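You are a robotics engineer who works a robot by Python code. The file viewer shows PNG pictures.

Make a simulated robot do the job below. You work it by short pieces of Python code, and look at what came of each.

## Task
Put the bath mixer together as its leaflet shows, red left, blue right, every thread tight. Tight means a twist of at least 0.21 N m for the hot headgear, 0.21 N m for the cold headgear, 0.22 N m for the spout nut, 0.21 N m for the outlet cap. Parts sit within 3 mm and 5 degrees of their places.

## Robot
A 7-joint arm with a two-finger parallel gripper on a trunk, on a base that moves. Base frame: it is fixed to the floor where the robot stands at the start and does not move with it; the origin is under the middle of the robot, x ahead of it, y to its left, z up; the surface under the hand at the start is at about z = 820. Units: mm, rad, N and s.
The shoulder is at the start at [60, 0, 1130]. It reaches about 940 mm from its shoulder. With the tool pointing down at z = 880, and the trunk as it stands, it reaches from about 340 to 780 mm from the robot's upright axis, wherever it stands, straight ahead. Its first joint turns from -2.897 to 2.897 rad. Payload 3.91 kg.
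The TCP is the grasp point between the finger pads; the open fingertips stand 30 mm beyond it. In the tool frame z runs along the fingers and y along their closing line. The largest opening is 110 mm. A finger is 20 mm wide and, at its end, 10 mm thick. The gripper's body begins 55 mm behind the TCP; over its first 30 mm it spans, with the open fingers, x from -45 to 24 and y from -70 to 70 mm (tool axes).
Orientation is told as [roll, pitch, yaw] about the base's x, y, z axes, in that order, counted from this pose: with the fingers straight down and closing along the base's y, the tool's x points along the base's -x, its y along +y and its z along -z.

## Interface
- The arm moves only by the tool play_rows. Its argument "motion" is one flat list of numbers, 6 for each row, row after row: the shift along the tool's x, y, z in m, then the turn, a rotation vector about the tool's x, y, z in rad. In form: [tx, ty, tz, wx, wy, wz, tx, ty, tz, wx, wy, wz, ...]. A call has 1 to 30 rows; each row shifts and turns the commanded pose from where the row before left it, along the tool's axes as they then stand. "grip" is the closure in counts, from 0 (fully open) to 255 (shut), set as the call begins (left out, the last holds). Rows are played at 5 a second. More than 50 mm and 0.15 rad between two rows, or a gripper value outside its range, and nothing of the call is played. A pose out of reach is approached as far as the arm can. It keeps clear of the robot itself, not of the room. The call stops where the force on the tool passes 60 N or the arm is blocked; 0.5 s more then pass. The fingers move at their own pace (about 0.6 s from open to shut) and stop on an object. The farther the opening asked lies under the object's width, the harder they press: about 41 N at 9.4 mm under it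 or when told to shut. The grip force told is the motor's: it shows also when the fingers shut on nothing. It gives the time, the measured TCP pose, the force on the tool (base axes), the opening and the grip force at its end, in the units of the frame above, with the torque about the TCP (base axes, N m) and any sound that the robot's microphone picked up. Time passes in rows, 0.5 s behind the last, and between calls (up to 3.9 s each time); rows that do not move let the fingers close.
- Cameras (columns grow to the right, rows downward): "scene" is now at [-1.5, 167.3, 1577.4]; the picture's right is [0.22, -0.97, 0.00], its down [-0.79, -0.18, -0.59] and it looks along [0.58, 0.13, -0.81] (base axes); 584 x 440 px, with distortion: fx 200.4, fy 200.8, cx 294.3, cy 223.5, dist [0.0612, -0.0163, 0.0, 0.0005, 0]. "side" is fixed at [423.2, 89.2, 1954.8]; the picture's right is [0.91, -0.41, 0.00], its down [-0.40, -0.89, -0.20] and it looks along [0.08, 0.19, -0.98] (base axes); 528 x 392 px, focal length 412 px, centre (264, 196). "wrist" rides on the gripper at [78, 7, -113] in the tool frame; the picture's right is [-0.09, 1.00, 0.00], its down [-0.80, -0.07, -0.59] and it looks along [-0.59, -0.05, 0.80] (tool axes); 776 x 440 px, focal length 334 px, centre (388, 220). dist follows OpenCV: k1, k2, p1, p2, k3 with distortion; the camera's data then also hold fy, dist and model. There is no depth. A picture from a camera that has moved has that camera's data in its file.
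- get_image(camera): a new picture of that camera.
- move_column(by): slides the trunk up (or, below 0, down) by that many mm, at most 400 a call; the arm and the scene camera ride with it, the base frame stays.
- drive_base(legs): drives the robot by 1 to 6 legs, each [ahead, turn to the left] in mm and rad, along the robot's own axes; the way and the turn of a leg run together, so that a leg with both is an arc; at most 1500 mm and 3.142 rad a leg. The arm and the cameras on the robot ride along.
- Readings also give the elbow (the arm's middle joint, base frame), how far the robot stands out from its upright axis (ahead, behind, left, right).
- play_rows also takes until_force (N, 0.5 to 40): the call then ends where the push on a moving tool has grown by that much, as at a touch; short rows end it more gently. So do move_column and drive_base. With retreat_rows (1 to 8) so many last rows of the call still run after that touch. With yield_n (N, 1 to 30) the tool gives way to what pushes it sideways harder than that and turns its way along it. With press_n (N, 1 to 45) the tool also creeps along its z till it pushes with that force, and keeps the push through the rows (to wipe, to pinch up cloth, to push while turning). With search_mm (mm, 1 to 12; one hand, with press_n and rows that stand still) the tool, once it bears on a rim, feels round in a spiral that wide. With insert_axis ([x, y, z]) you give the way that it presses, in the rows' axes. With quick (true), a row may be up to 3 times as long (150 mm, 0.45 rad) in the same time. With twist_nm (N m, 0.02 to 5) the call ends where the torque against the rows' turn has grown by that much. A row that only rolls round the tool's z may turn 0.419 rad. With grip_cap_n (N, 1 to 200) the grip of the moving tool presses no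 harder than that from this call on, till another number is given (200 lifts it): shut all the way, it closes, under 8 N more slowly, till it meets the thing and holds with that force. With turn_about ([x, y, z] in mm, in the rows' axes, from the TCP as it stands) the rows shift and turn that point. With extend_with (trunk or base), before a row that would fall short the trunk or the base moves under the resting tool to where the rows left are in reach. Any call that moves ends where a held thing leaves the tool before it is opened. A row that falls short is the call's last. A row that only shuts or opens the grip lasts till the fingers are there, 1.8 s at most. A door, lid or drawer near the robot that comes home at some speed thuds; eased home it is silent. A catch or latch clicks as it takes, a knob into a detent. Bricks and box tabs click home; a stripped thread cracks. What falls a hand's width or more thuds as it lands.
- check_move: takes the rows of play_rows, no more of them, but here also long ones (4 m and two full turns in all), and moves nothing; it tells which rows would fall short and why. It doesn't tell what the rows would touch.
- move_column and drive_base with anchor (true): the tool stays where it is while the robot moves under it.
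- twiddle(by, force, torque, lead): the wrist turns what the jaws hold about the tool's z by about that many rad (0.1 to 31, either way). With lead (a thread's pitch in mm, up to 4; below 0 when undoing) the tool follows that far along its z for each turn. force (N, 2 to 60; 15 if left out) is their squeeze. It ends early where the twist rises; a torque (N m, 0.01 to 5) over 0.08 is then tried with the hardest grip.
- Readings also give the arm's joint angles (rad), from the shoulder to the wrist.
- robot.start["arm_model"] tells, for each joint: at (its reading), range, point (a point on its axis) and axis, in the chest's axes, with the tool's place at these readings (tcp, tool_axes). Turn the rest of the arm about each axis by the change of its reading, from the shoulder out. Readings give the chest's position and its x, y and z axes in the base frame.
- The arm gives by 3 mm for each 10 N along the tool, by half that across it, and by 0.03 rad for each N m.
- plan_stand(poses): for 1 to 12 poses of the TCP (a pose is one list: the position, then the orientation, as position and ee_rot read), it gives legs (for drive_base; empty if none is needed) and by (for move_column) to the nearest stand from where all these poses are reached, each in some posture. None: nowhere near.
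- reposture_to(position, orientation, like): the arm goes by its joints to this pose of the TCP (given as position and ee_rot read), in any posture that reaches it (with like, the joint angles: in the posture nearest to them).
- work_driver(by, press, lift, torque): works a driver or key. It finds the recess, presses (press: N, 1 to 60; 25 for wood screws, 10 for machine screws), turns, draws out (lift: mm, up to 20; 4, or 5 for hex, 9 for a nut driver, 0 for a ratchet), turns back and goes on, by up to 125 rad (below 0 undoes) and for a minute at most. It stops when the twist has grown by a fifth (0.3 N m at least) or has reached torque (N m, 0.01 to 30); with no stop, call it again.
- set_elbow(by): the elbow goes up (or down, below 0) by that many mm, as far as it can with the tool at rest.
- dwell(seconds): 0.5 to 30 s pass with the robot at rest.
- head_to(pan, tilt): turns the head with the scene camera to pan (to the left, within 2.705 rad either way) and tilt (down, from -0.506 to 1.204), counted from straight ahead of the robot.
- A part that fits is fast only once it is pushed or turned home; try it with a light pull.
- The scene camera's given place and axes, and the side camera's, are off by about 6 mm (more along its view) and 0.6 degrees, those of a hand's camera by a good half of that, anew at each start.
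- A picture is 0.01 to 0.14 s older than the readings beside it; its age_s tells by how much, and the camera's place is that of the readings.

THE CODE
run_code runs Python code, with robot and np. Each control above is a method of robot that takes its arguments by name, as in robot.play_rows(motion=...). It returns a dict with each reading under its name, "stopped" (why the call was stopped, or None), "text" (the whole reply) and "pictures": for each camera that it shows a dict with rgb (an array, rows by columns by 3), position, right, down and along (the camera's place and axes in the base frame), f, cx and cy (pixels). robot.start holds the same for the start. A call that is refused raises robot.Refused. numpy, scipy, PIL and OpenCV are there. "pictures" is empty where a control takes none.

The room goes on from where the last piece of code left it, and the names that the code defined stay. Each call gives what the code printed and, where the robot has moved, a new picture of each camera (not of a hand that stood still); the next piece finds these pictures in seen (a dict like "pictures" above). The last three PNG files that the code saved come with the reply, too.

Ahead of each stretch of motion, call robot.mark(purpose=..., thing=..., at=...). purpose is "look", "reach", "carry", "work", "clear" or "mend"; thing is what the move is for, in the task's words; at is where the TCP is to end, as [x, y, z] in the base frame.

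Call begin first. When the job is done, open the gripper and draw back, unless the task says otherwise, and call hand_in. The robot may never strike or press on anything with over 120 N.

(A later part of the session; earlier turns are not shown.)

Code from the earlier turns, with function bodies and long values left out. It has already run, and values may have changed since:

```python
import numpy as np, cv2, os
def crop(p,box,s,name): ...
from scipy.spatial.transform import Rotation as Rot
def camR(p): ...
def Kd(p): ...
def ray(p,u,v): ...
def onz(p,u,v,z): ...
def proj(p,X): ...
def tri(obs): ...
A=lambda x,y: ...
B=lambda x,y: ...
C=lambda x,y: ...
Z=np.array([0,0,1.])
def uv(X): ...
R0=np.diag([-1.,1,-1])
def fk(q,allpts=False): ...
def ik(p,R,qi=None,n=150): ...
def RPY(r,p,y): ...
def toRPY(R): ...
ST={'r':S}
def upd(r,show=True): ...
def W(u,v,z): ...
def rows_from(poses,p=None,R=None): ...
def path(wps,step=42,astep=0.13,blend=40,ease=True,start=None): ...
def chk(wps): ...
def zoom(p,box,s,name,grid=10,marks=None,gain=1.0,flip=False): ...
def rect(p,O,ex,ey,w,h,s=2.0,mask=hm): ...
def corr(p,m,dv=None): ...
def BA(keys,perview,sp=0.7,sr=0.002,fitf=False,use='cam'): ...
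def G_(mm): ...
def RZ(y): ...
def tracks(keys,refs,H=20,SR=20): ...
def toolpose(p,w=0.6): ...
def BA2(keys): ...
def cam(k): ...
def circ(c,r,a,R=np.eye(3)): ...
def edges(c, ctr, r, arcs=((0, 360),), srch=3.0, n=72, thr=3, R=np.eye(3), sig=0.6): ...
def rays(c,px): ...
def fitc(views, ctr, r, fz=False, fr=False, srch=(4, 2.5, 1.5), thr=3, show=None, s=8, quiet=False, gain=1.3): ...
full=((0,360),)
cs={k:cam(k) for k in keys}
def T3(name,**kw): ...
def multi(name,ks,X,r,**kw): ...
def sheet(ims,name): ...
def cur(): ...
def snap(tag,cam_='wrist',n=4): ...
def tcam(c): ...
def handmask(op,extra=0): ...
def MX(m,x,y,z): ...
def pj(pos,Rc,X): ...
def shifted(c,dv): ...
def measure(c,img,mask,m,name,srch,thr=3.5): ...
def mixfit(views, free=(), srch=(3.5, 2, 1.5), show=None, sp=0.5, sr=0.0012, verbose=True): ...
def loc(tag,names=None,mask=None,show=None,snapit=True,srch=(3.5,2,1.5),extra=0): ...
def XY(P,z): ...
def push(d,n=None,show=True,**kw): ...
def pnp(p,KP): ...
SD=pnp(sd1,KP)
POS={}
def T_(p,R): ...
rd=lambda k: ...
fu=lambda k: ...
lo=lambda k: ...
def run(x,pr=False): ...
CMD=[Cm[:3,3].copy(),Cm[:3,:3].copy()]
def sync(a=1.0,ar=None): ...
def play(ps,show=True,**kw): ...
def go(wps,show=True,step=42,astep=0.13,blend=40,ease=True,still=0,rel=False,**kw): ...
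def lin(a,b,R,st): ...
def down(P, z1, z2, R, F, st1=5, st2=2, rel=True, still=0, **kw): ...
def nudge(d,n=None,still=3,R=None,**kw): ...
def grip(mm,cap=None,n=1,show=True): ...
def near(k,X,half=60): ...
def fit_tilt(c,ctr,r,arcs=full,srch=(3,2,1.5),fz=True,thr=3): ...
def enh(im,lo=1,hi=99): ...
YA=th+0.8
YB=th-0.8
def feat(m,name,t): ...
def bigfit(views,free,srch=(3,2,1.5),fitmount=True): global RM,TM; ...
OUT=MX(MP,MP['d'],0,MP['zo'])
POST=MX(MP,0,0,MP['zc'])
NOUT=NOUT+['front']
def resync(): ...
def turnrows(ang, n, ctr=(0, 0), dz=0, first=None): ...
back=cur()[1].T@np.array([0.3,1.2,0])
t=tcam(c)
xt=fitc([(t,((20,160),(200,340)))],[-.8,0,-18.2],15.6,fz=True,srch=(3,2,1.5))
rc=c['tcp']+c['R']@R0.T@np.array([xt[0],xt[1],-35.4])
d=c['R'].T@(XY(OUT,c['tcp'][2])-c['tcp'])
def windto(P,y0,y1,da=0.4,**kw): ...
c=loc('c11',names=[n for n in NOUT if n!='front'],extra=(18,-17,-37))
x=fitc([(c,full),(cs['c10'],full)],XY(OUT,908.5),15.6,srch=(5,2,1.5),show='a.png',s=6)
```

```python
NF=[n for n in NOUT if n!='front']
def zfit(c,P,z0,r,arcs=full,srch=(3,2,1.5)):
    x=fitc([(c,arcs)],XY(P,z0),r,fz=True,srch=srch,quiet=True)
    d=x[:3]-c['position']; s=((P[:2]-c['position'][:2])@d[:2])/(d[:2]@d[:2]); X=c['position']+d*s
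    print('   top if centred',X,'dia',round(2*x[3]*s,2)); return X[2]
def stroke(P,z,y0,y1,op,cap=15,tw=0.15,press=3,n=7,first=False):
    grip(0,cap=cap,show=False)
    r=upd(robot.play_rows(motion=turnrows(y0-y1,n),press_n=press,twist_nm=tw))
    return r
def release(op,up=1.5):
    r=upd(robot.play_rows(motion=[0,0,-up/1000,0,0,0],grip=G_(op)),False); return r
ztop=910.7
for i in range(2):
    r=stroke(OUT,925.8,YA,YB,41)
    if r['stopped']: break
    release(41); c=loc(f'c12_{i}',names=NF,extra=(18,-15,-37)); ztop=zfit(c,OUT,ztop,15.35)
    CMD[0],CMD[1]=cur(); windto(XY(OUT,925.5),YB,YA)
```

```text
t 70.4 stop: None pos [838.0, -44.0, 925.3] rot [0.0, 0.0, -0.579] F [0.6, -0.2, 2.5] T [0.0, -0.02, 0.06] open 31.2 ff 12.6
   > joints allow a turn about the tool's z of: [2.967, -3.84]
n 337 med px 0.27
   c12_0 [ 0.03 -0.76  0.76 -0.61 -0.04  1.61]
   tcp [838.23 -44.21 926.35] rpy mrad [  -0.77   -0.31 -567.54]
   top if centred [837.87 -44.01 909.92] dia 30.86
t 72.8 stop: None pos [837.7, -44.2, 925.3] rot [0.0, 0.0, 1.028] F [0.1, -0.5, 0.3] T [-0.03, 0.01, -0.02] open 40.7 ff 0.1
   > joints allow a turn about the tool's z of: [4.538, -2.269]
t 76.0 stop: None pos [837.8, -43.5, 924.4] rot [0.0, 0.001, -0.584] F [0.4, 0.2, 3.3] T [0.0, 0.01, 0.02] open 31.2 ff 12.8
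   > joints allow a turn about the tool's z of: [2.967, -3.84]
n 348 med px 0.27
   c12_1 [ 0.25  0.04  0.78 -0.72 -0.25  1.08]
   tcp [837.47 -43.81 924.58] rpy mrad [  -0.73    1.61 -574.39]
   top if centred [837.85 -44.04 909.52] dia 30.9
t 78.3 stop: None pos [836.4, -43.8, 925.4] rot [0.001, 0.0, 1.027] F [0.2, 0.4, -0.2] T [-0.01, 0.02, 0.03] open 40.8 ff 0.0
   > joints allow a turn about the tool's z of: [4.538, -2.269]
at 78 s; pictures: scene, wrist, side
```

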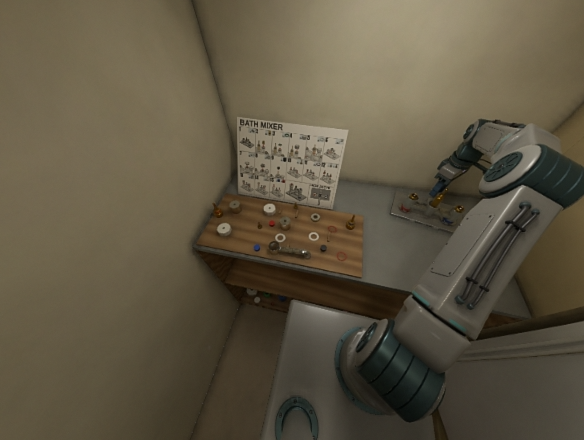

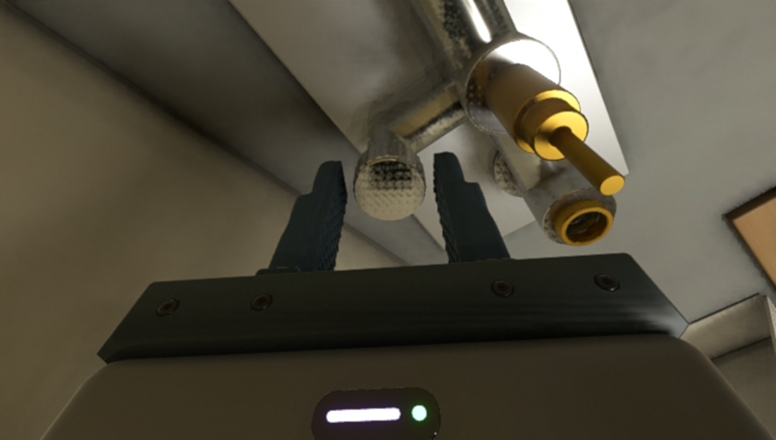

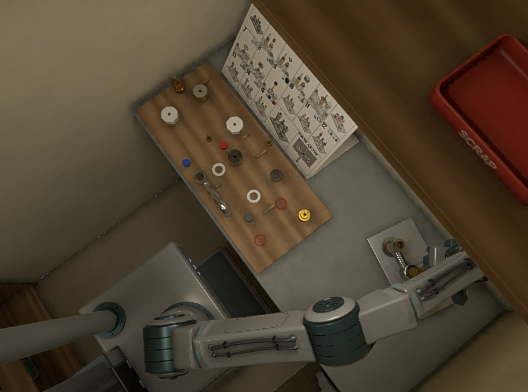

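```python
import io,contextlib
def quiet(f,*a,**k):
    with contextlib.redirect_stdout(io.StringIO()): return f(*a,**k)
for i in range(8):
    r=stroke(OUT,925.8,YA,YB,41,tw=0.12)
    if r['stopped'] or abs(r['torque'][2])>0.12: break
    release(41); c=quiet(loc,f'c13_{i}',names=NF,extra=(18,-15,-37)); ztop=zfit(c,OUT,ztop,15.35)
    CMD[0],CMD[1]=cur(); windto(XY(OUT,max(923.5,ztop+16)),YB,YA,show=False)
```

```text
t 82.0 stop: None pos [838.2, -43.5, 924.8] rot [0.002, -0.005, -0.578] F [0.7, -0.5, 2.7] T [-0.01, 0.01, -0.04] open 31.1 ff 12.3
   > joints allow a turn about the tool's z of: [2.967, -3.84]
   top if centred [837.87 -44.02 909.11] dia 30.92
t 87.8 stop: None pos [839.1, -44.1, 925.5] rot [0.002, 0.005, -0.572] F [-0.4, 1.3, 2.3] T [-0.02, 0.0, -0.03] open 31.2 ff 12.2
   > joints allow a turn about the tool's z of: [2.967, -3.84]
   top if centred [837.86 -44.02 908.72] dia 30.93
t 93.5 stop: None pos [837.3, -43.4, 924.6] rot [0.0, -0.003, -0.578] F [1.1, -2.2, 1.7] T [-0.07, -0.01, 0.04] open 30.8 ff 12.7
   > joints allow a turn about the tool's z of: [2.967, -3.84]
   top if centred [837.85 -44.03 908.34] dia 30.89
t 99.1 stop: None pos [838.1, -43.9, 924.1] rot [0.003, -0.001, -0.578] F [-2.3, 2.9, 2.4] T [0.05, 0.01, 0.0] open 30.9 ff 11.6
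   > joints allow a turn about the tool's z of: [2.967, -3.84]
   top if centred [837.85 -44.04 908.06] dia 30.81
t 104.6 stop: None pos [838.3, -43.7, 921.9] rot [0.001, 0.0, -0.582] F [0.4, 0.4, 2.4] T [-0.05, 0.03, 0.0] open 31.2 ff 12.5
   > joints allow a turn about the tool's z of: [2.967, -3.84]
   top if centred [837.85 -44.03 907.68] dia 30.84
t 110.0 stop: None pos [837.5, -44.5, 923.3] rot [0.0, -0.001, -0.573] F [0.3, 0.1, 1.5] T [0.04, -0.01, 0.05] open 30.9 ff 12.2
   > joints allow a turn about the tool's z of: [2.967, -3.84]
   top if centred [837.88 -44.   907.35] dia 30.79
t 115.8 stop: None pos [838.3, -43.7, 923.2] rot [0.0, -0.006, -0.584] F [0.6, -0.5, 3.3] T [0.03, 0.01, 0.04] open 30.9 ff 12.4
   > joints allow a turn about the tool's z of: [2.967, -3.84]
   top if centred [837.81 -44.09 906.85] dia 30.88
t 121.3 stop: None pos [839.1, -43.9, 922.0] rot [-0.002, 0.005, -0.577] F [-0.6, 1.9, 2.6] T [-0.03, 0.02, 0.0] open 31.3 ff 12.6
   > joints allow a turn about the tool's z of: [2.967, -3.84]
   top if centred [837.82 -44.08 906.5 ] dia 30.95
at 124 s; pictures: scene, wrist, side
```

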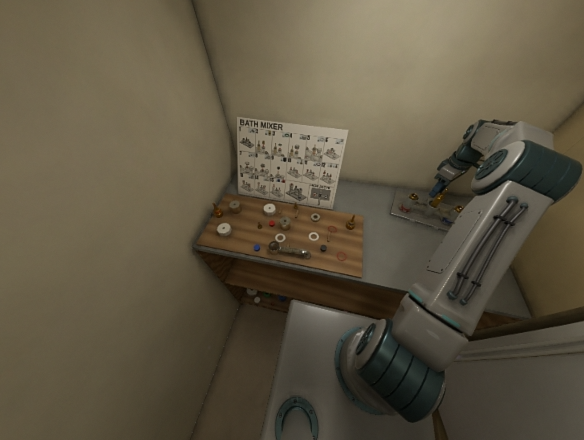

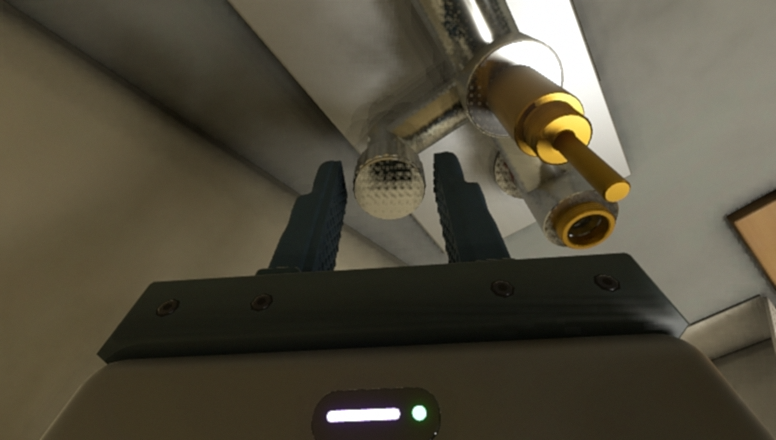

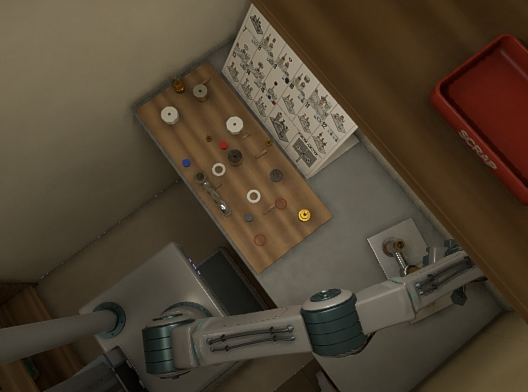

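```python
def stroke(ang,cap=15,tw=0.12,press=3,n=7,show=True):
    return upd(robot.play_rows(motion=[0.]*6+turnrows(ang,n),grip=255,grip_cap_n=cap,press_n=press,twist_nm=tw),show)
def windback(P,y1,op,da=0.4,show=False):
    CMD[0],CMD[1]=cur(); CMD[0]=CMD[0]-[0,0,max(0,ST['r']['ft_force'][2])/3]; y0=toRPY(CMD[1])[2]
    y0=y0+2*np.pi*np.round((y1-1.5-y0)/(2*np.pi)); n=max(2,int(np.ceil(abs(y1-y0)/da))); a=CMD[0].copy()
    ps=[(CMD[0].copy(),CMD[1].copy()),(a+(P-a)*0.5,RZ(y0+0.11)),(P.copy(),RZ(y0+0.22))]; y0+=0.22; n=max(1,int(np.ceil(abs(y1-y0)/da)))
    ps+=[(P.copy(),RZ(y0+(y1-y0)*i/n)) for i in range(1,n+1)]
    return play(ps,show,grip=G_(op))
for i in range(7):
    r=stroke(1.6)
    if r['stopped'] or abs(r['torque'][2])>0.12: break
    windback(XY(OUT,923.5),YA,41)
    c=quiet(loc,f'c14_{i}',names=NF,extra=(18,-15,-37)); ztop=zfit(c,OUT,ztop,15.35); print('   ',c['tcp'],toRPY(c['R'])*1e3); sync(0.5,0.3)
```

```text
t 127.2 stop: None pos [838.6, -43.9, 923.3] rot [0.003, 0.0, -0.577] F [-0.8, 0.8, 2.9] T [0.02, 0.02, 0.06] open 31.1 ff 12.0
   > joints allow a turn about the tool's z of: [2.967, -3.84]
   top if centred [837.28 -43.56 905.87] dia 30.81
    [837.05 -44.38 921.92] [   0.22   -2.05 1034.27]
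t 132.6 stop: None pos [837.4, -43.1, 921.5] rot [0.001, -0.002, -0.572] F [3.0, 1.7, 1.1] T [0.06, -0.07, 0.04] open 30.9 ff 12.5
   > joints allow a turn about the tool's z of: [2.967, -3.84]
   top if centred [837.32 -43.59 905.54] dia 30.74
    [837.48 -44.75 922.83] [  -1.19    5.18 1033.59]
t 138.0 stop: None pos [837.4, -42.9, 922.0] rot [0.002, 0.003, -0.564] F [-3.6, 3.2, 1.9] T [0.01, 0.09, 0.08] open 31.1 ff 12.6
   > joints allow a turn about the tool's z of: [2.967, -3.84]
   top if centred [837.2  -43.52 905.32] dia 30.72
    [838.25 -45.7  922.52] [  -1.37    5.42 1025.94]
t 143.3 stop: None pos [837.0, -42.9, 923.5] rot [-0.004, 0.006, -0.57] F [-4.5, 8.0, 3.0] T [0.19, 0.12, 0.03] open 31.2 ff 12.2
   > joints allow a turn about the tool's z of: [2.967, -3.84]
   top if centred [837.31 -43.59 904.89] dia 30.69
    [838.56 -47.01 921.43] [ -11.06    1.18 1020.86]
t 150.1 stop: stopped in row 5: the torque grew by the amount asked; the commanded pose is now the measured one pos [835.1, -43.9, 921.9] rot [0.004, 0.005, 0.282] F [-2.3, 3.0, 2.6] T [-0.06, 0.03, -0.05] open 31.3 ff 12.1
   > joints allow a turn about the tool's z of: [3.84, -2.967]
   > stopped in row 5: the torque grew by the amount asked; the commanded pose is now the measured one
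at 150 s; pictures: scene, wrist, side
```

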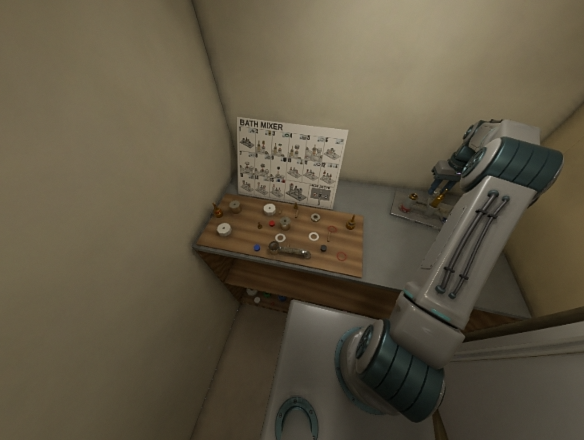

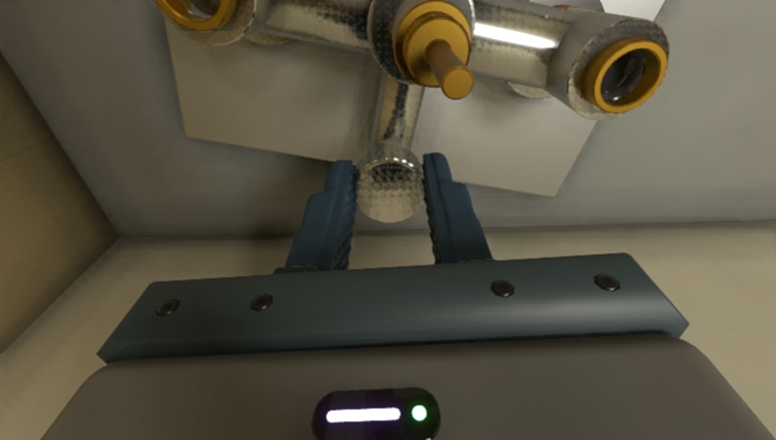

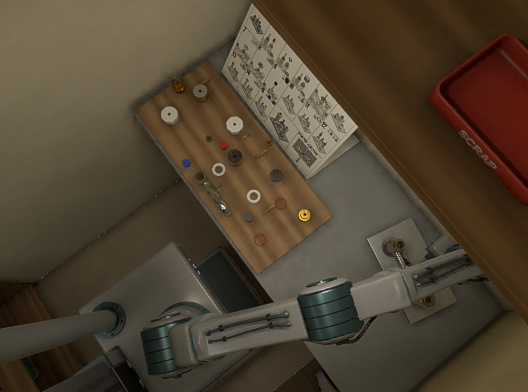

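```python
c=loc('c15',names=NF,extra=(18,-15,-37)); ztop=zfit(c,OUT,ztop,15.35,arcs=((20,160),(200,340)))
d=c['R'].T@(XY(OUT,c['tcp'][2])-c['tcp']); print('axis in tool',d)
def slowturn(ang,da,ctr,tw,cap,still=0,**kw):
    n=int(round(ang/da)); Rr=Rot.from_rotvec([0,0,da]).as_matrix(); c_=np.array([ctr[0],ctr[1],0.]); t=(c_-Rr@c_)/1000
    return upd(robot.play_rows(motion=[0.]*6+[float(t[0]),float(t[1]),0.,0.,0.,da]*n+[0.]*6*still,grip=255,grip_cap_n=cap,twist_nm=tw,**kw))
r=slowturn(0.8,0.04,d[:2],0.32,28)
```

```text
n 454 med px 0.23
   c15 [-0.6   0.13  0.15  0.85 -0.72  1.49]
   tcp [835.68 -44.8  921.5 ] rpy mrad [  5.92   3.68 283.9 ]
   top if centred [837.88 -43.96 904.5 ] dia 30.95
axis in tool [-2.34  0.15 -0.01]
t 156.2 stop: stopped in row 18: the torque grew by the amount asked; the commanded pose is now the measured one pos [834.8, -43.2, 921.0] rot [0.002, 0.011, -0.356] F [0.9, 1.7, -0.8] T [-0.07, -0.05, -0.06] open 31.2 ff 24.2
   > joints allow a turn about the tool's z of: [3.142, -3.491]
   > stopped in row 18: the torque grew by the amount asked; the commanded pose is now the measured one
at 156 s; pictures: scene, wrist, side
```

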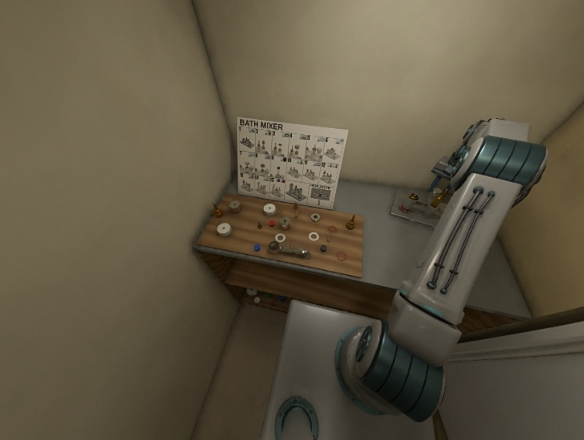

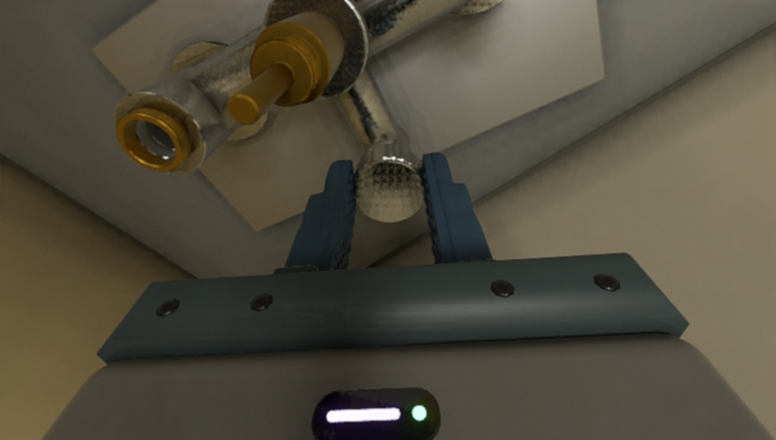

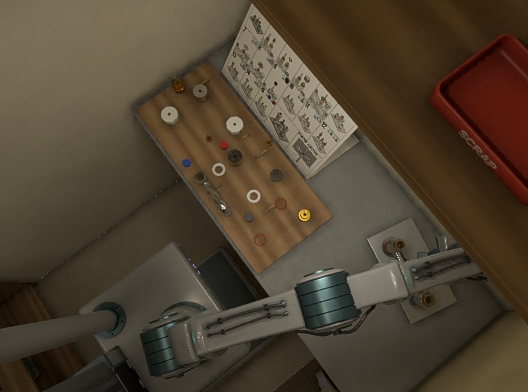

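```python
c=quiet(loc,'c16',names=NF,extra=(18,-15,-37)); d=c['R'].T@(XY(OUT,c['tcp'][2])-c['tcp']); print(d)
r=slowturn(0.12,0.03,d[:2],0.55,28,still=2); print(r['text'])
```

```text
[-1.93  0.11 -0.02]
t 158.9 stop: None pos [834.9, -43.0, 921.0] rot [0.003, 0.011, -0.468] F [-1.0, 0.5, 0.6] T [-0.03, -0.09, 0.09] open 31.2 ff 24.7
   > mean force: [-0.27, 0.29, 0.39]
   > joints allow a turn about the tool's z of: [2.967, -3.665]
time: 158.9
position: [834.9, -43.0, 921.0]
ee_rot: [0.003, 0.011, -0.468]
ft_force: [-1.0, 0.5, 0.6]
mean force: [-0.27, 0.29, 0.39]
torque: [-0.03, -0.09, 0.09]
opening: 31.2
finger_force: 24.7
joint angles: [0.309, 0.927, -0.124, 1.051, 0.113, 1.178, 0.262]
elbow: [506.6, 18.5, 1226.9]
joints allow a turn about the tool's z of: [2.967, -3.665]
trunk travel left (down, up): [-476.0, 134.0]
robot x, y, heading: [122.0, 37.0, 0.227]
stands out: [732.0, 258.0, 259.0, 297.0]
chest position: [123.4, 38.8, 1030.5]
chest axes: [[0.9753, 0.2209, 0.0], [-0.2209, 0.9753, 0.0], [0.0001, 0.0, 1.0]]
head pan, tilt: [0.225, 0.937]
at 159 s; pictures: scene, wrist, side
```

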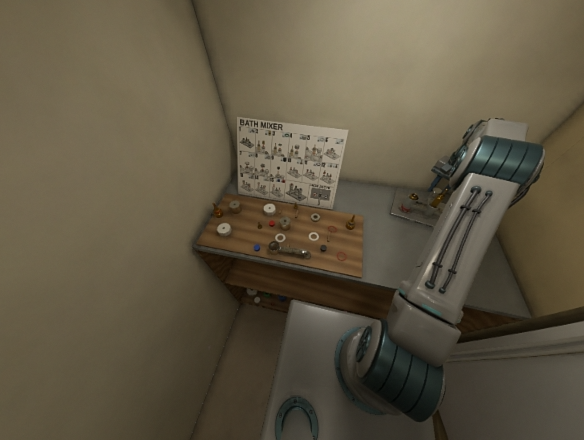

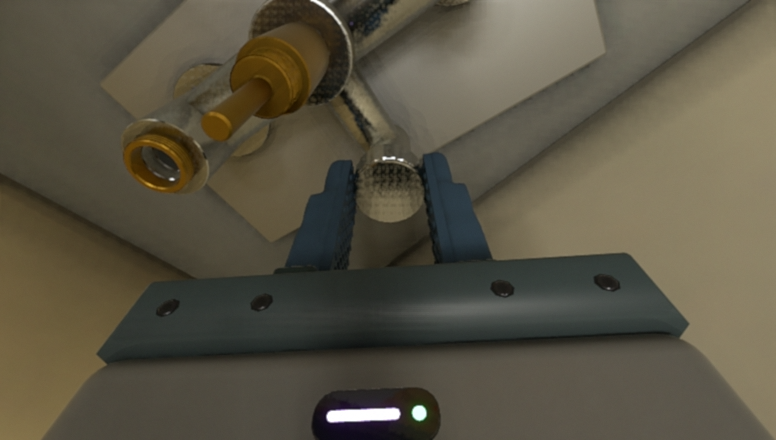

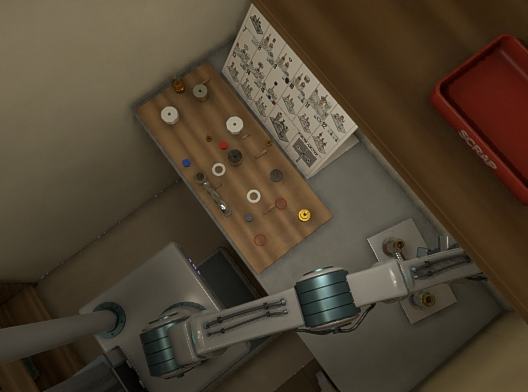

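```python
r=slowturn(0.16,0.02,d[:2],0.26,28)
```

```text
t 160.1 stop: stopped in row 4: the torque grew by the amount asked; the commanded pose is now the measured one pos [834.9, -43.0, 921.0] rot [0.002, 0.011, -0.489] F [-0.4, 0.4, 0.5] T [0.05, 0.0, -0.1] open 31.2 ff 24.4
   > joints allow a turn about the tool's z of: [2.967, -3.665]
   > stopped in row 4: the torque grew by the amount asked; the commanded pose is now the measured one
at 160 s; pictures: scene, wrist, side
```

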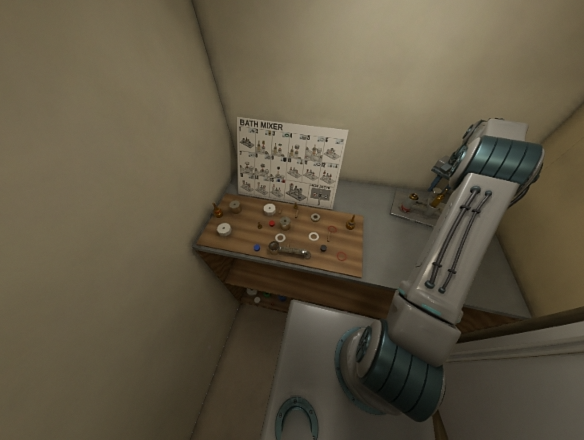

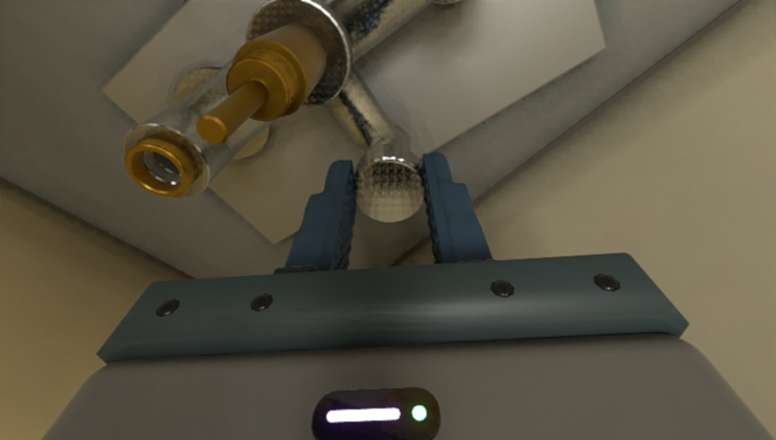

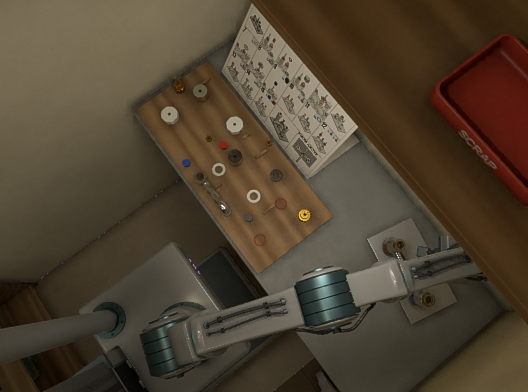

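```python
quiet(loc,'c17',names=NF,extra=(18,-15,-37)); CMD[0],CMD[1]=cur()
robot.mark(purpose='clear',thing='outlet cap',at=XY(OUT,965).tolist())
grip(46,show=False)
print(onz(SD,221,183,835),onz(SD,214,189,835))
g=POS['white2']; yaw=0.25
robot.mark(purpose='reach',thing='white washer',at=XY(g,860).tolist())
go([(XY(OUT,978),RZ(-0.4)),(np.array([815,45,990.]),RZ(-0.2)),(XY(g,945)+[25,-25,0],RZ(yaw)),(XY(g,890),RZ(yaw))],blend=25,grip=G_(48))
c=snap('a1')
x=fitc([(c,full)],XY(g,831.5),19,fz=True,srch=(5,2,1.5),show='a.png');print('tool',c['tcp'],c['R'].T@(x[:3]-c['tcp']))
xi=fitc([(c,full)],x[:3],11.7,fz=True,srch=(2,1.5,1))
x3=fitc([(c,full),(cam('g1'),full),(cam('g2'),full)],x[:3],19,srch=(4,2,1.5))
```

```text
[421.47 387.11 835.  ] [396.72 379.36 835.  ]
t 165.0 stop: None pos [430.5, 428.1, 889.3] rot [-0.003, -0.002, 0.252] F [-0.2, 0.9, 0.2] T [0.0, -0.02, -0.02] open 47.8 ff 0.0
   > joints allow a turn about the tool's z of: [3.142, -4.712]
   meas-aim [-0.42 -1.42 -0.7 ] [-2.41 -2.68  2.  ] q [-0.648, 0.483, 0.145, 2.012, -0.117, 0.654, 0.841]
circle [429.65 428.54 831.5 ] dia 37.44 med res px 0.17 [72]
tool [429.95 427.9  889.43] [ 0.21  0.89 57.93]
circle [429.49 428.61 831.5 ] dia 22.96 med res px 0.15 [72]
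circle [430.5  428.72 829.74] dia 37.71 med res px 0.2 [72, 41, 65]
at 165 s; pictures: scene, wrist, side, a.png
```

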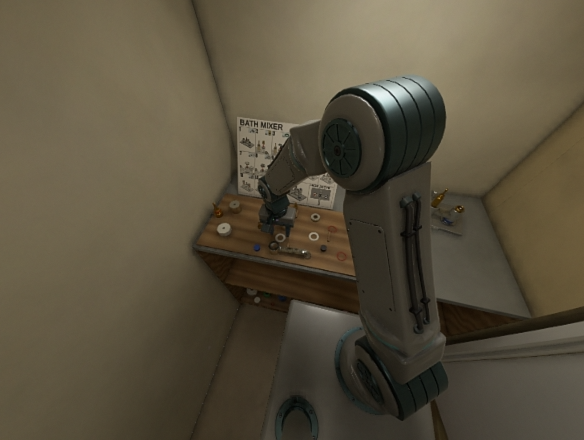

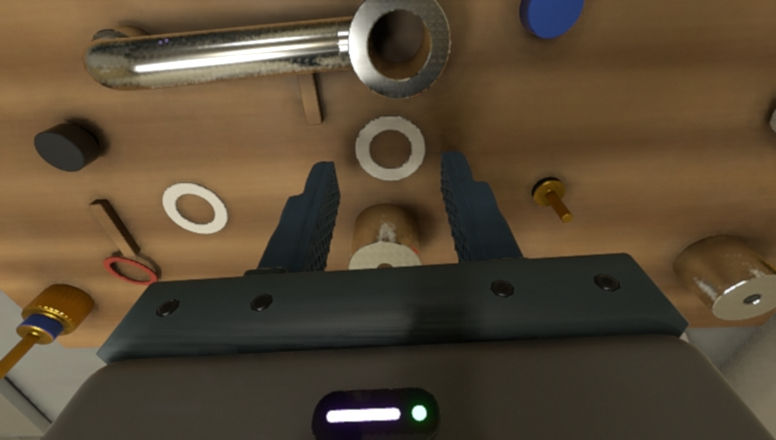

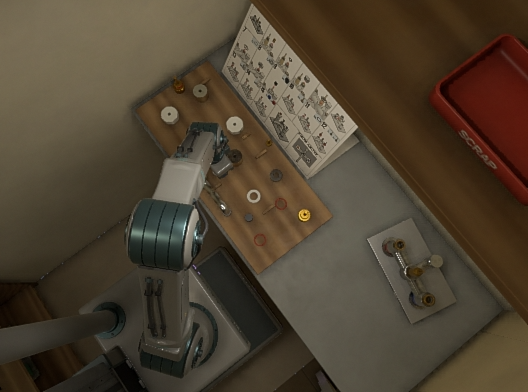

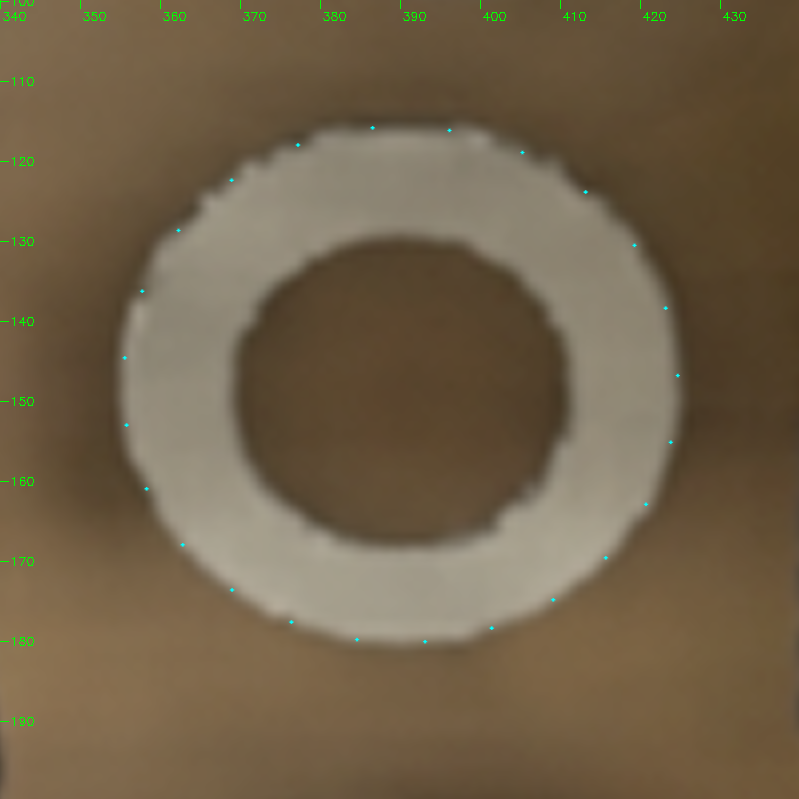

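```python
sync(0.7,0.3)
g=np.array([430.2,428.7,830.3])
def pickflat(g,yaw,op,cap,r,tag,zt=860.0):
    r_=down(g,zt+4,zt-4,RZ(yaw),2.5,st1=5,st2=1.3,grip=G_(op))
    c=snap(tag+'a'); CMD[0]=cur()[0]; sync(0,0.5)
    x=fitc([(c,full)],XY(g,c['tcp'][2]-29.7),r,fz=True,srch=(4,2,1.5)); d=c['R'].T@(x[:3]-c['tcp']); print('in tool',d,c['tcp'])
    return c,x,d
c,x,d=pickflat(g,yaw,46,12,18.8,'a2')
if np.linalg.norm(d[:2])<2 and abs(c['tcp'][2]-860)<1.3:
    nudge([0,0,-0.8],still=0,grip=255,grip_cap_n=12); grip(0,cap=12)
    c=snap('a3'); zoom(c,(330,115,450,235),7,'a.png',gain=1.3)
```

```text
t 168.0 stop: stopped in row 13: the force on the tool changed by as much as was asked; the commanded pose now lies on the row's line, as far along as the tool got pos [429.4, 428.6, 860.8] rot [-0.003, -0.002, 0.252] F [0.4, -1.3, 0.6] T [0.01, 0.01, 0.01] open 46.0 ff 0.0
   > joints allow a turn about the tool's z of: [3.142, -4.712]
   > stopped in row 13: the force on the tool changed by as much as was asked; the commanded pose now lies on the row's line, as far along as the tool got
   meas-aim [-0.8 -0.1  4.8] cmd [429.4 428.6 860.8]
circle [429.59 427.78 830.67] dia 37.66 med res px 0.23 [72]
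in tool [-0.84 -0.38 29.7 ] [428.64 428.03 860.37]
t 168.9 stop: None pos [428.5, 429.2, 859.8] rot [0.0, 0.0, 0.252] F [-1.1, 3.0, 2.8] T [-0.02, 0.04, -0.01] open 36.1 ff 9.2
   > joints allow a turn about the tool's z of: [3.142, -4.712]
t 169.2 stop: None pos [428.7, 428.7, 859.8] rot [0.0, 0.0, 0.252] F [-2.1, 0.7, 2.5] T [0.02, 0.09, 0.01] open 36.1 ff 9.0
   > mean force: [-1.2, 1.42, 3.05]
   > joints allow a turn about the tool's z of: [3.142, -4.712]
at 169 s; pictures: scene, wrist, side, a.png
```

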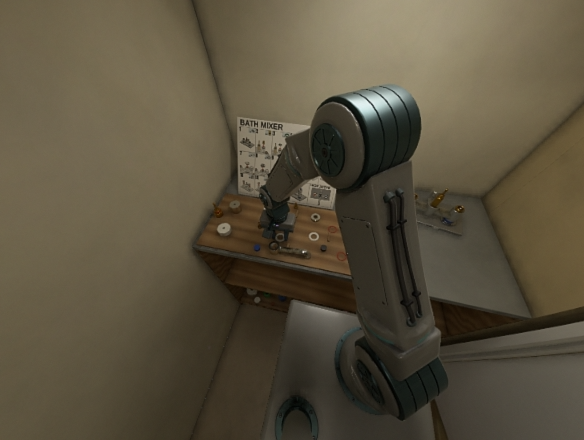

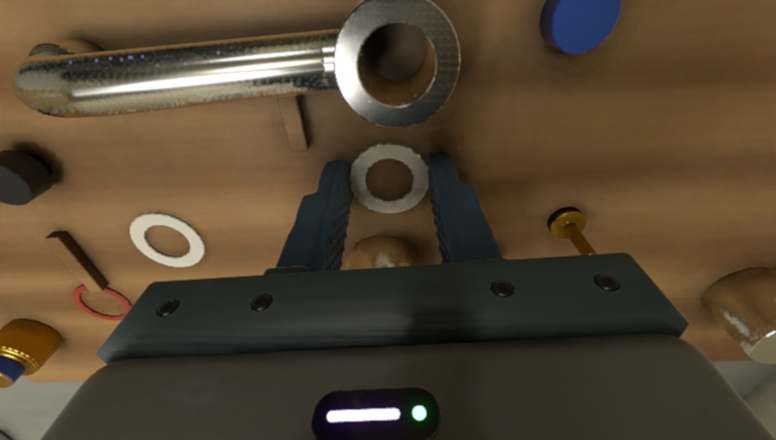

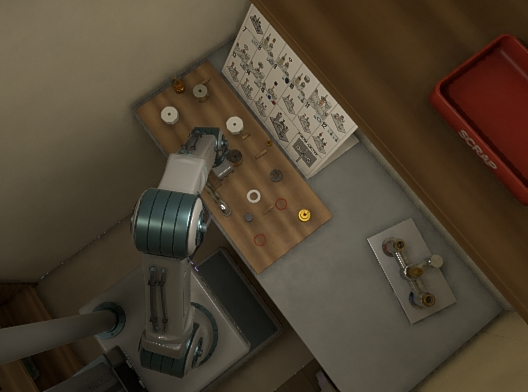

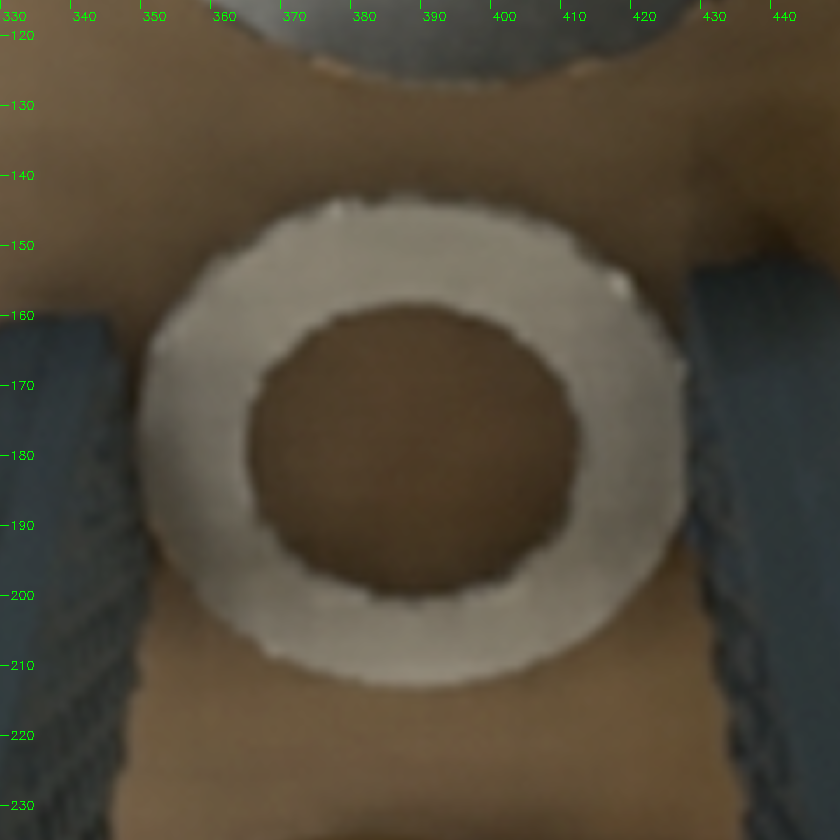

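```python
robot.mark(purpose='carry',thing='white washer',at=XY(POST,923).tolist())
go([(XY(g,950),RZ(yaw)),(XY(POST,1022)+[-25,45,0],RZ(0.03)),(XY(POST,1022)+[-1.3,0,0],RZ(0)),(XY(POST,1008)+[-1.3,0,0],RZ(0))],blend=14)
c=loc('a4',names=NF,extra=(20,-27,-32))
def inhand(c,z,r,arcs=full,x0=(0,0),srch=(4,2,1.5),show=None):
    x=fitc([(tcam(c),arcs)],[x0[0],x0[1],z],r,fz=True,srch=srch,show=show); return x[:3]
def world(c,v): return c['tcp']+c['R']@R0.T@np.array(v)
h=inhand(c,-29.3,18.8,((20,160),(200,340)),(1.3,0)); h2=inhand(c,-29.3,11.6,full,h,(2,1.5,1))
print('washer - post',world(c,h)-POST)
zoom(c,(320,90,460,240),6,'a.png',gain=1.3)
```

```text
t 173.3 stop: None pos [773.0, -43.6, 1003.8] rot [0.005, -0.003, 0.004] F [-1.3, 0.5, 0.0] T [-0.02, 0.04, -0.02] open 36.1 ff 9.0
   > joints allow a turn about the tool's z of: [3.665, -3.316]
   meas-aim [ 0.49  1.18 -4.2 ] [ 5.01 -2.99  4.01] q [0.314, 0.656, -0.113, 1.312, 0.08, 1.176, -0.218]
n 486 med px 0.26
   a4 [ 0.94 -0.21  0.29 -0.03  0.59  1.8 ]
   tcp [ 773.14  -43.95 1004.72] rpy mrad [ 4.47 -0.76  6.19]
circle [  2.01  -0.01 -29.3 ] dia 38.04 med res px 0.22 [52]
circle [  2.38   0.3  -29.3 ] dia 23.23 med res px 0.23 [62]
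washer - post [ 1.36  0.95 83.83]
at 173 s; pictures: scene, wrist, side, a.png
```

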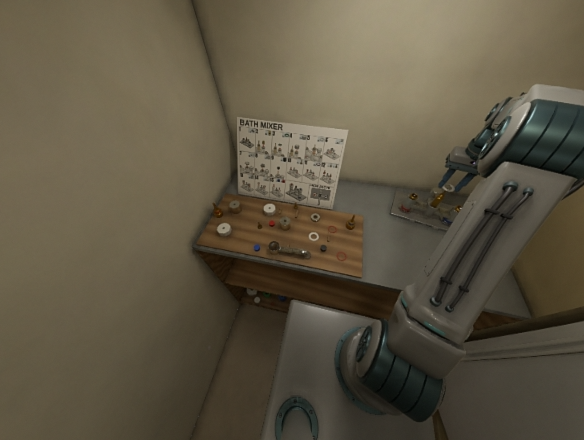

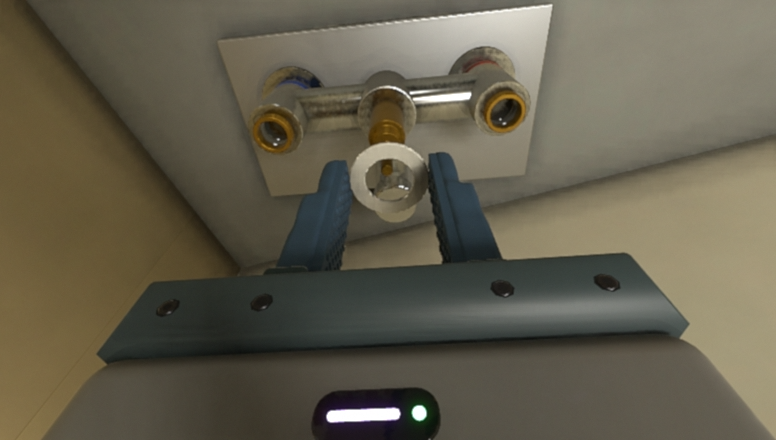

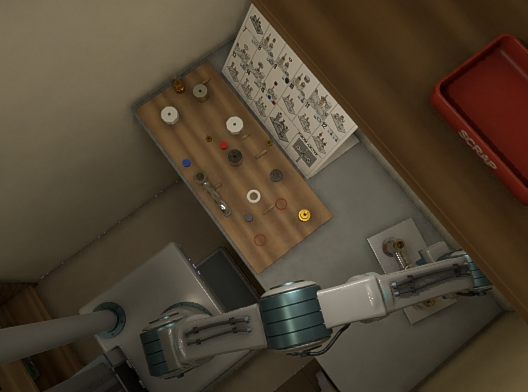

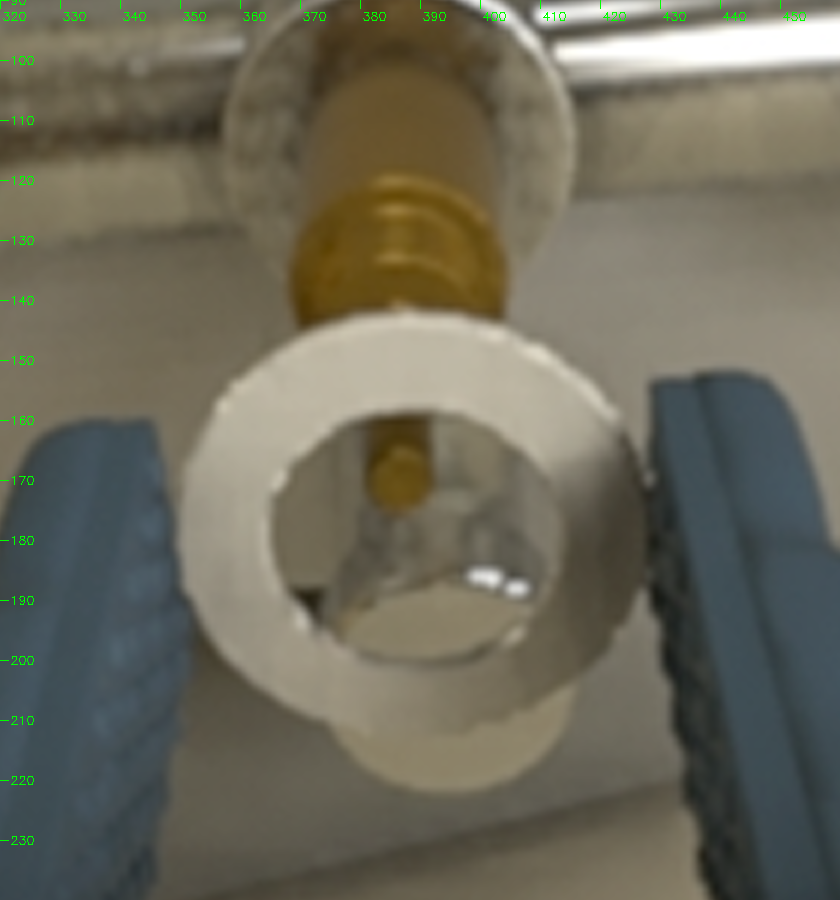

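```python
sync(1,0.5)
h=np.array([2.0,0.1,-29.3])
go([(XY(POST,990)-XY(h,0),RZ(0)),(XY(POST,964)-XY(h,0),RZ(0))],step=14,blend=5,rel=True)
c=loc('a5',names=NF,extra=(22,-27,-32))
e=world(c,h)-POST; print('washer - post',e)
zoom(c,(320,90,460,240),6,'a.png',gain=1.3)
```

```text
t 174.5 stop: None pos [774.0, -43.7, 965.5] rot [0.002, 0.003, -0.004] F [1.2, -0.2, -0.8] T [-0.01, -0.04, -0.03] open 36.1 ff 9.4
   > joints allow a turn about the tool's z of: [3.665, -3.316]
   meas-aim [2.19 1.18 1.5 ] [ 2.01  3.   -4.  ] q [0.312, 0.696, -0.115, 1.358, 0.08, 1.096, -0.211]
n 478 med px 0.23
   a5 [-0.15 -0.55 -0.05 -1.49  1.75  1.08]
   tcp [773.72 -44.15 964.88] rpy mrad [-0.13  5.91 -1.47]
washer - post [ 1.74  0.72 43.97]
at 174 s; pictures: scene, wrist, side, a.png
```

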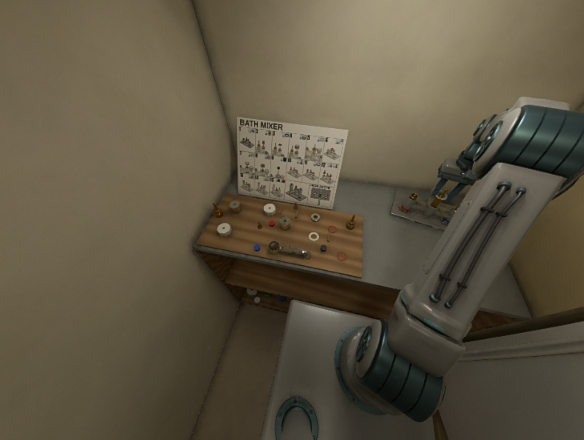

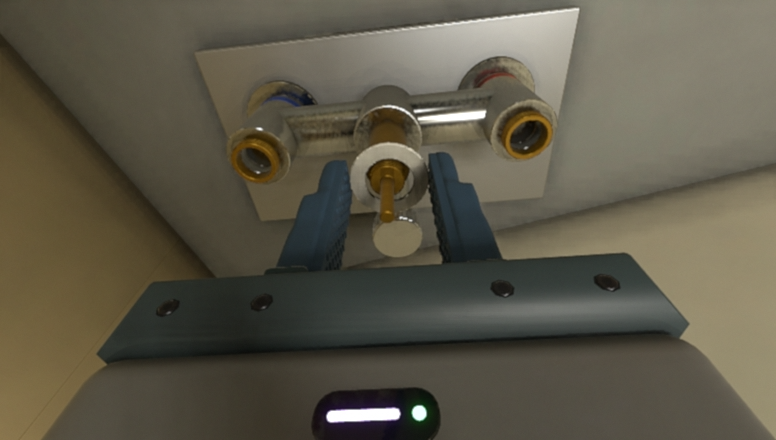

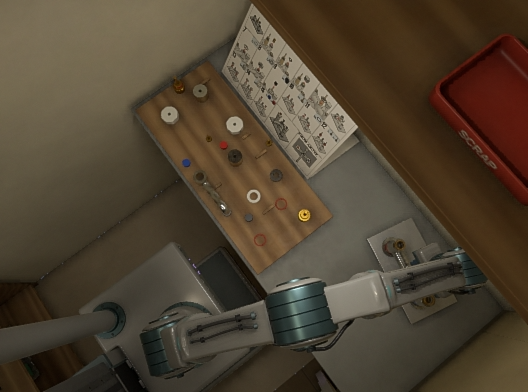

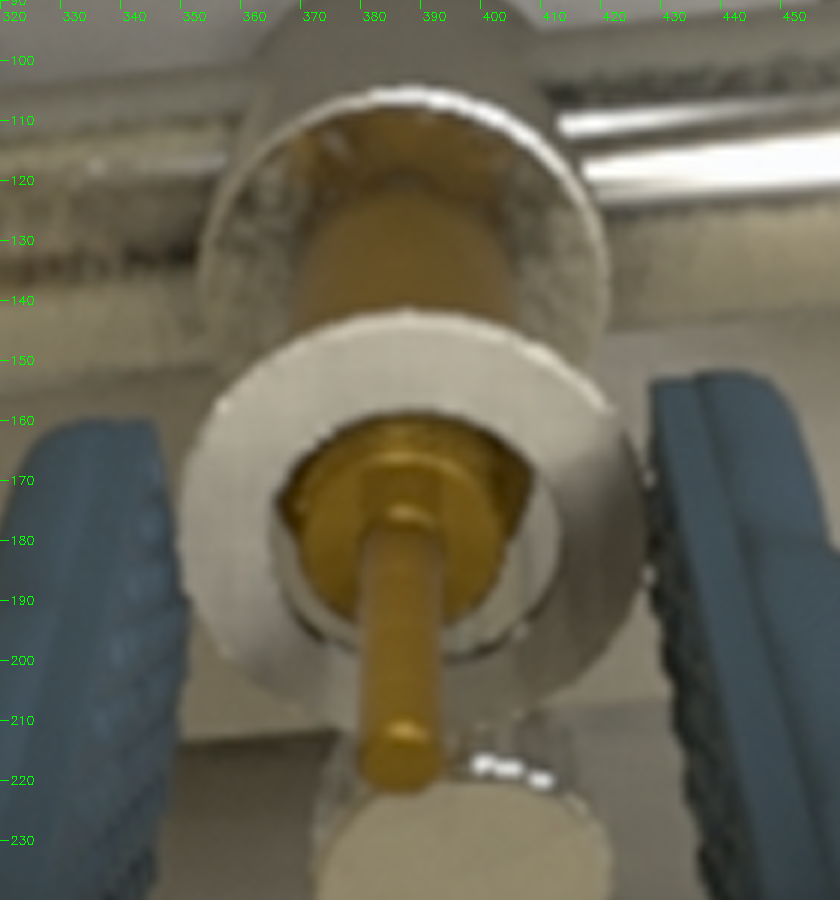

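```python
def align(P,h,z,names,extra,tol=0.6,tries=3,tag='al',gain=0.9,R=None):
    # trims the held part's point h over P while sinking to TCP height z
    for i in range(tries):
        c=ST['c'] if 'c' in ST else None
        p,Rr=cur(); e=(p+Rr@R0.T@np.array(h)-P)[:2]
        if i>0 and np.linalg.norm(e)<tol: break
        dz=min(0,(z-p[2])/(tries-i)*(1.6 if i<tries-1 else 1))
        nudge(np.r_[-gain*e,dz],still=0,show=False,R=R)
        c=quiet(loc,f'{tag}{i}',names=names,extra=extra); print('   off',world(c,h)-P,'tcp',c['tcp'],'F',ST['r']['ft_force'])
    return c
c=align(POST,h,961.5,NF,(22,-27,-32),tag='a6_')
p=cur()[0]
play(lin(CMD[0],CMD[0]-8*Z,CMD[1],2)+lin(CMD[0]-8*Z,CMD[0]-(p[2]-926)*Z,CMD[1],5)+lin(CMD[0]-(p[2]-926)*Z,CMD[0]-(p[2]-918)*Z,CMD[1],1.5),until_force=2.5)
c=loc('a7',names=NF,extra=(22,-27,-32)); print('washer - post',world(c,h)-POST)
zoom(c,(320,90,460,240),6,'a.png',gain=1.3)
```

```text
off [-0.74 -0.27 42.36] tcp [771.25 -45.13 963.27] F [0.2, -0.2, -0.9]
   off [-0.63 -0.3  41.24] tcp [771.36 -45.16 962.15] F [-0.1, -0.7, -0.5]
   off [ 0.52  0.07 41.04] tcp [772.5  -44.8  961.95] F [0.4, 0.6, -0.7]
t 177.3 stop: stopped in row 4: the force on the tool changed by as much as was asked; the commanded pose now lies on the row's line, as far along as the tool got pos [772.2, -45.1, 957.2] rot [0.002, 0.003, -0.004] F [0.5, -0.2, 0.7] T [0.01, 0.01, -0.02] open 36.1 ff 9.9
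   > joints allow a turn about the tool's z of: [3.665, -3.316]
   > stopped in row 4: the force on the tool changed by as much as was asked; the commanded pose now lies on the row's line, as far along as the tool got
n 499 med px 0.25
   a7 [-0.01  0.09  0.29 -0.56  1.78  1.51]
   tcp [772.39 -44.68 957.93] rpy mrad [-0.45  6.27 -1.72]
washer - post [ 0.4   0.18 37.02]
at 177 s; pictures: scene, wrist, side, a.png
```

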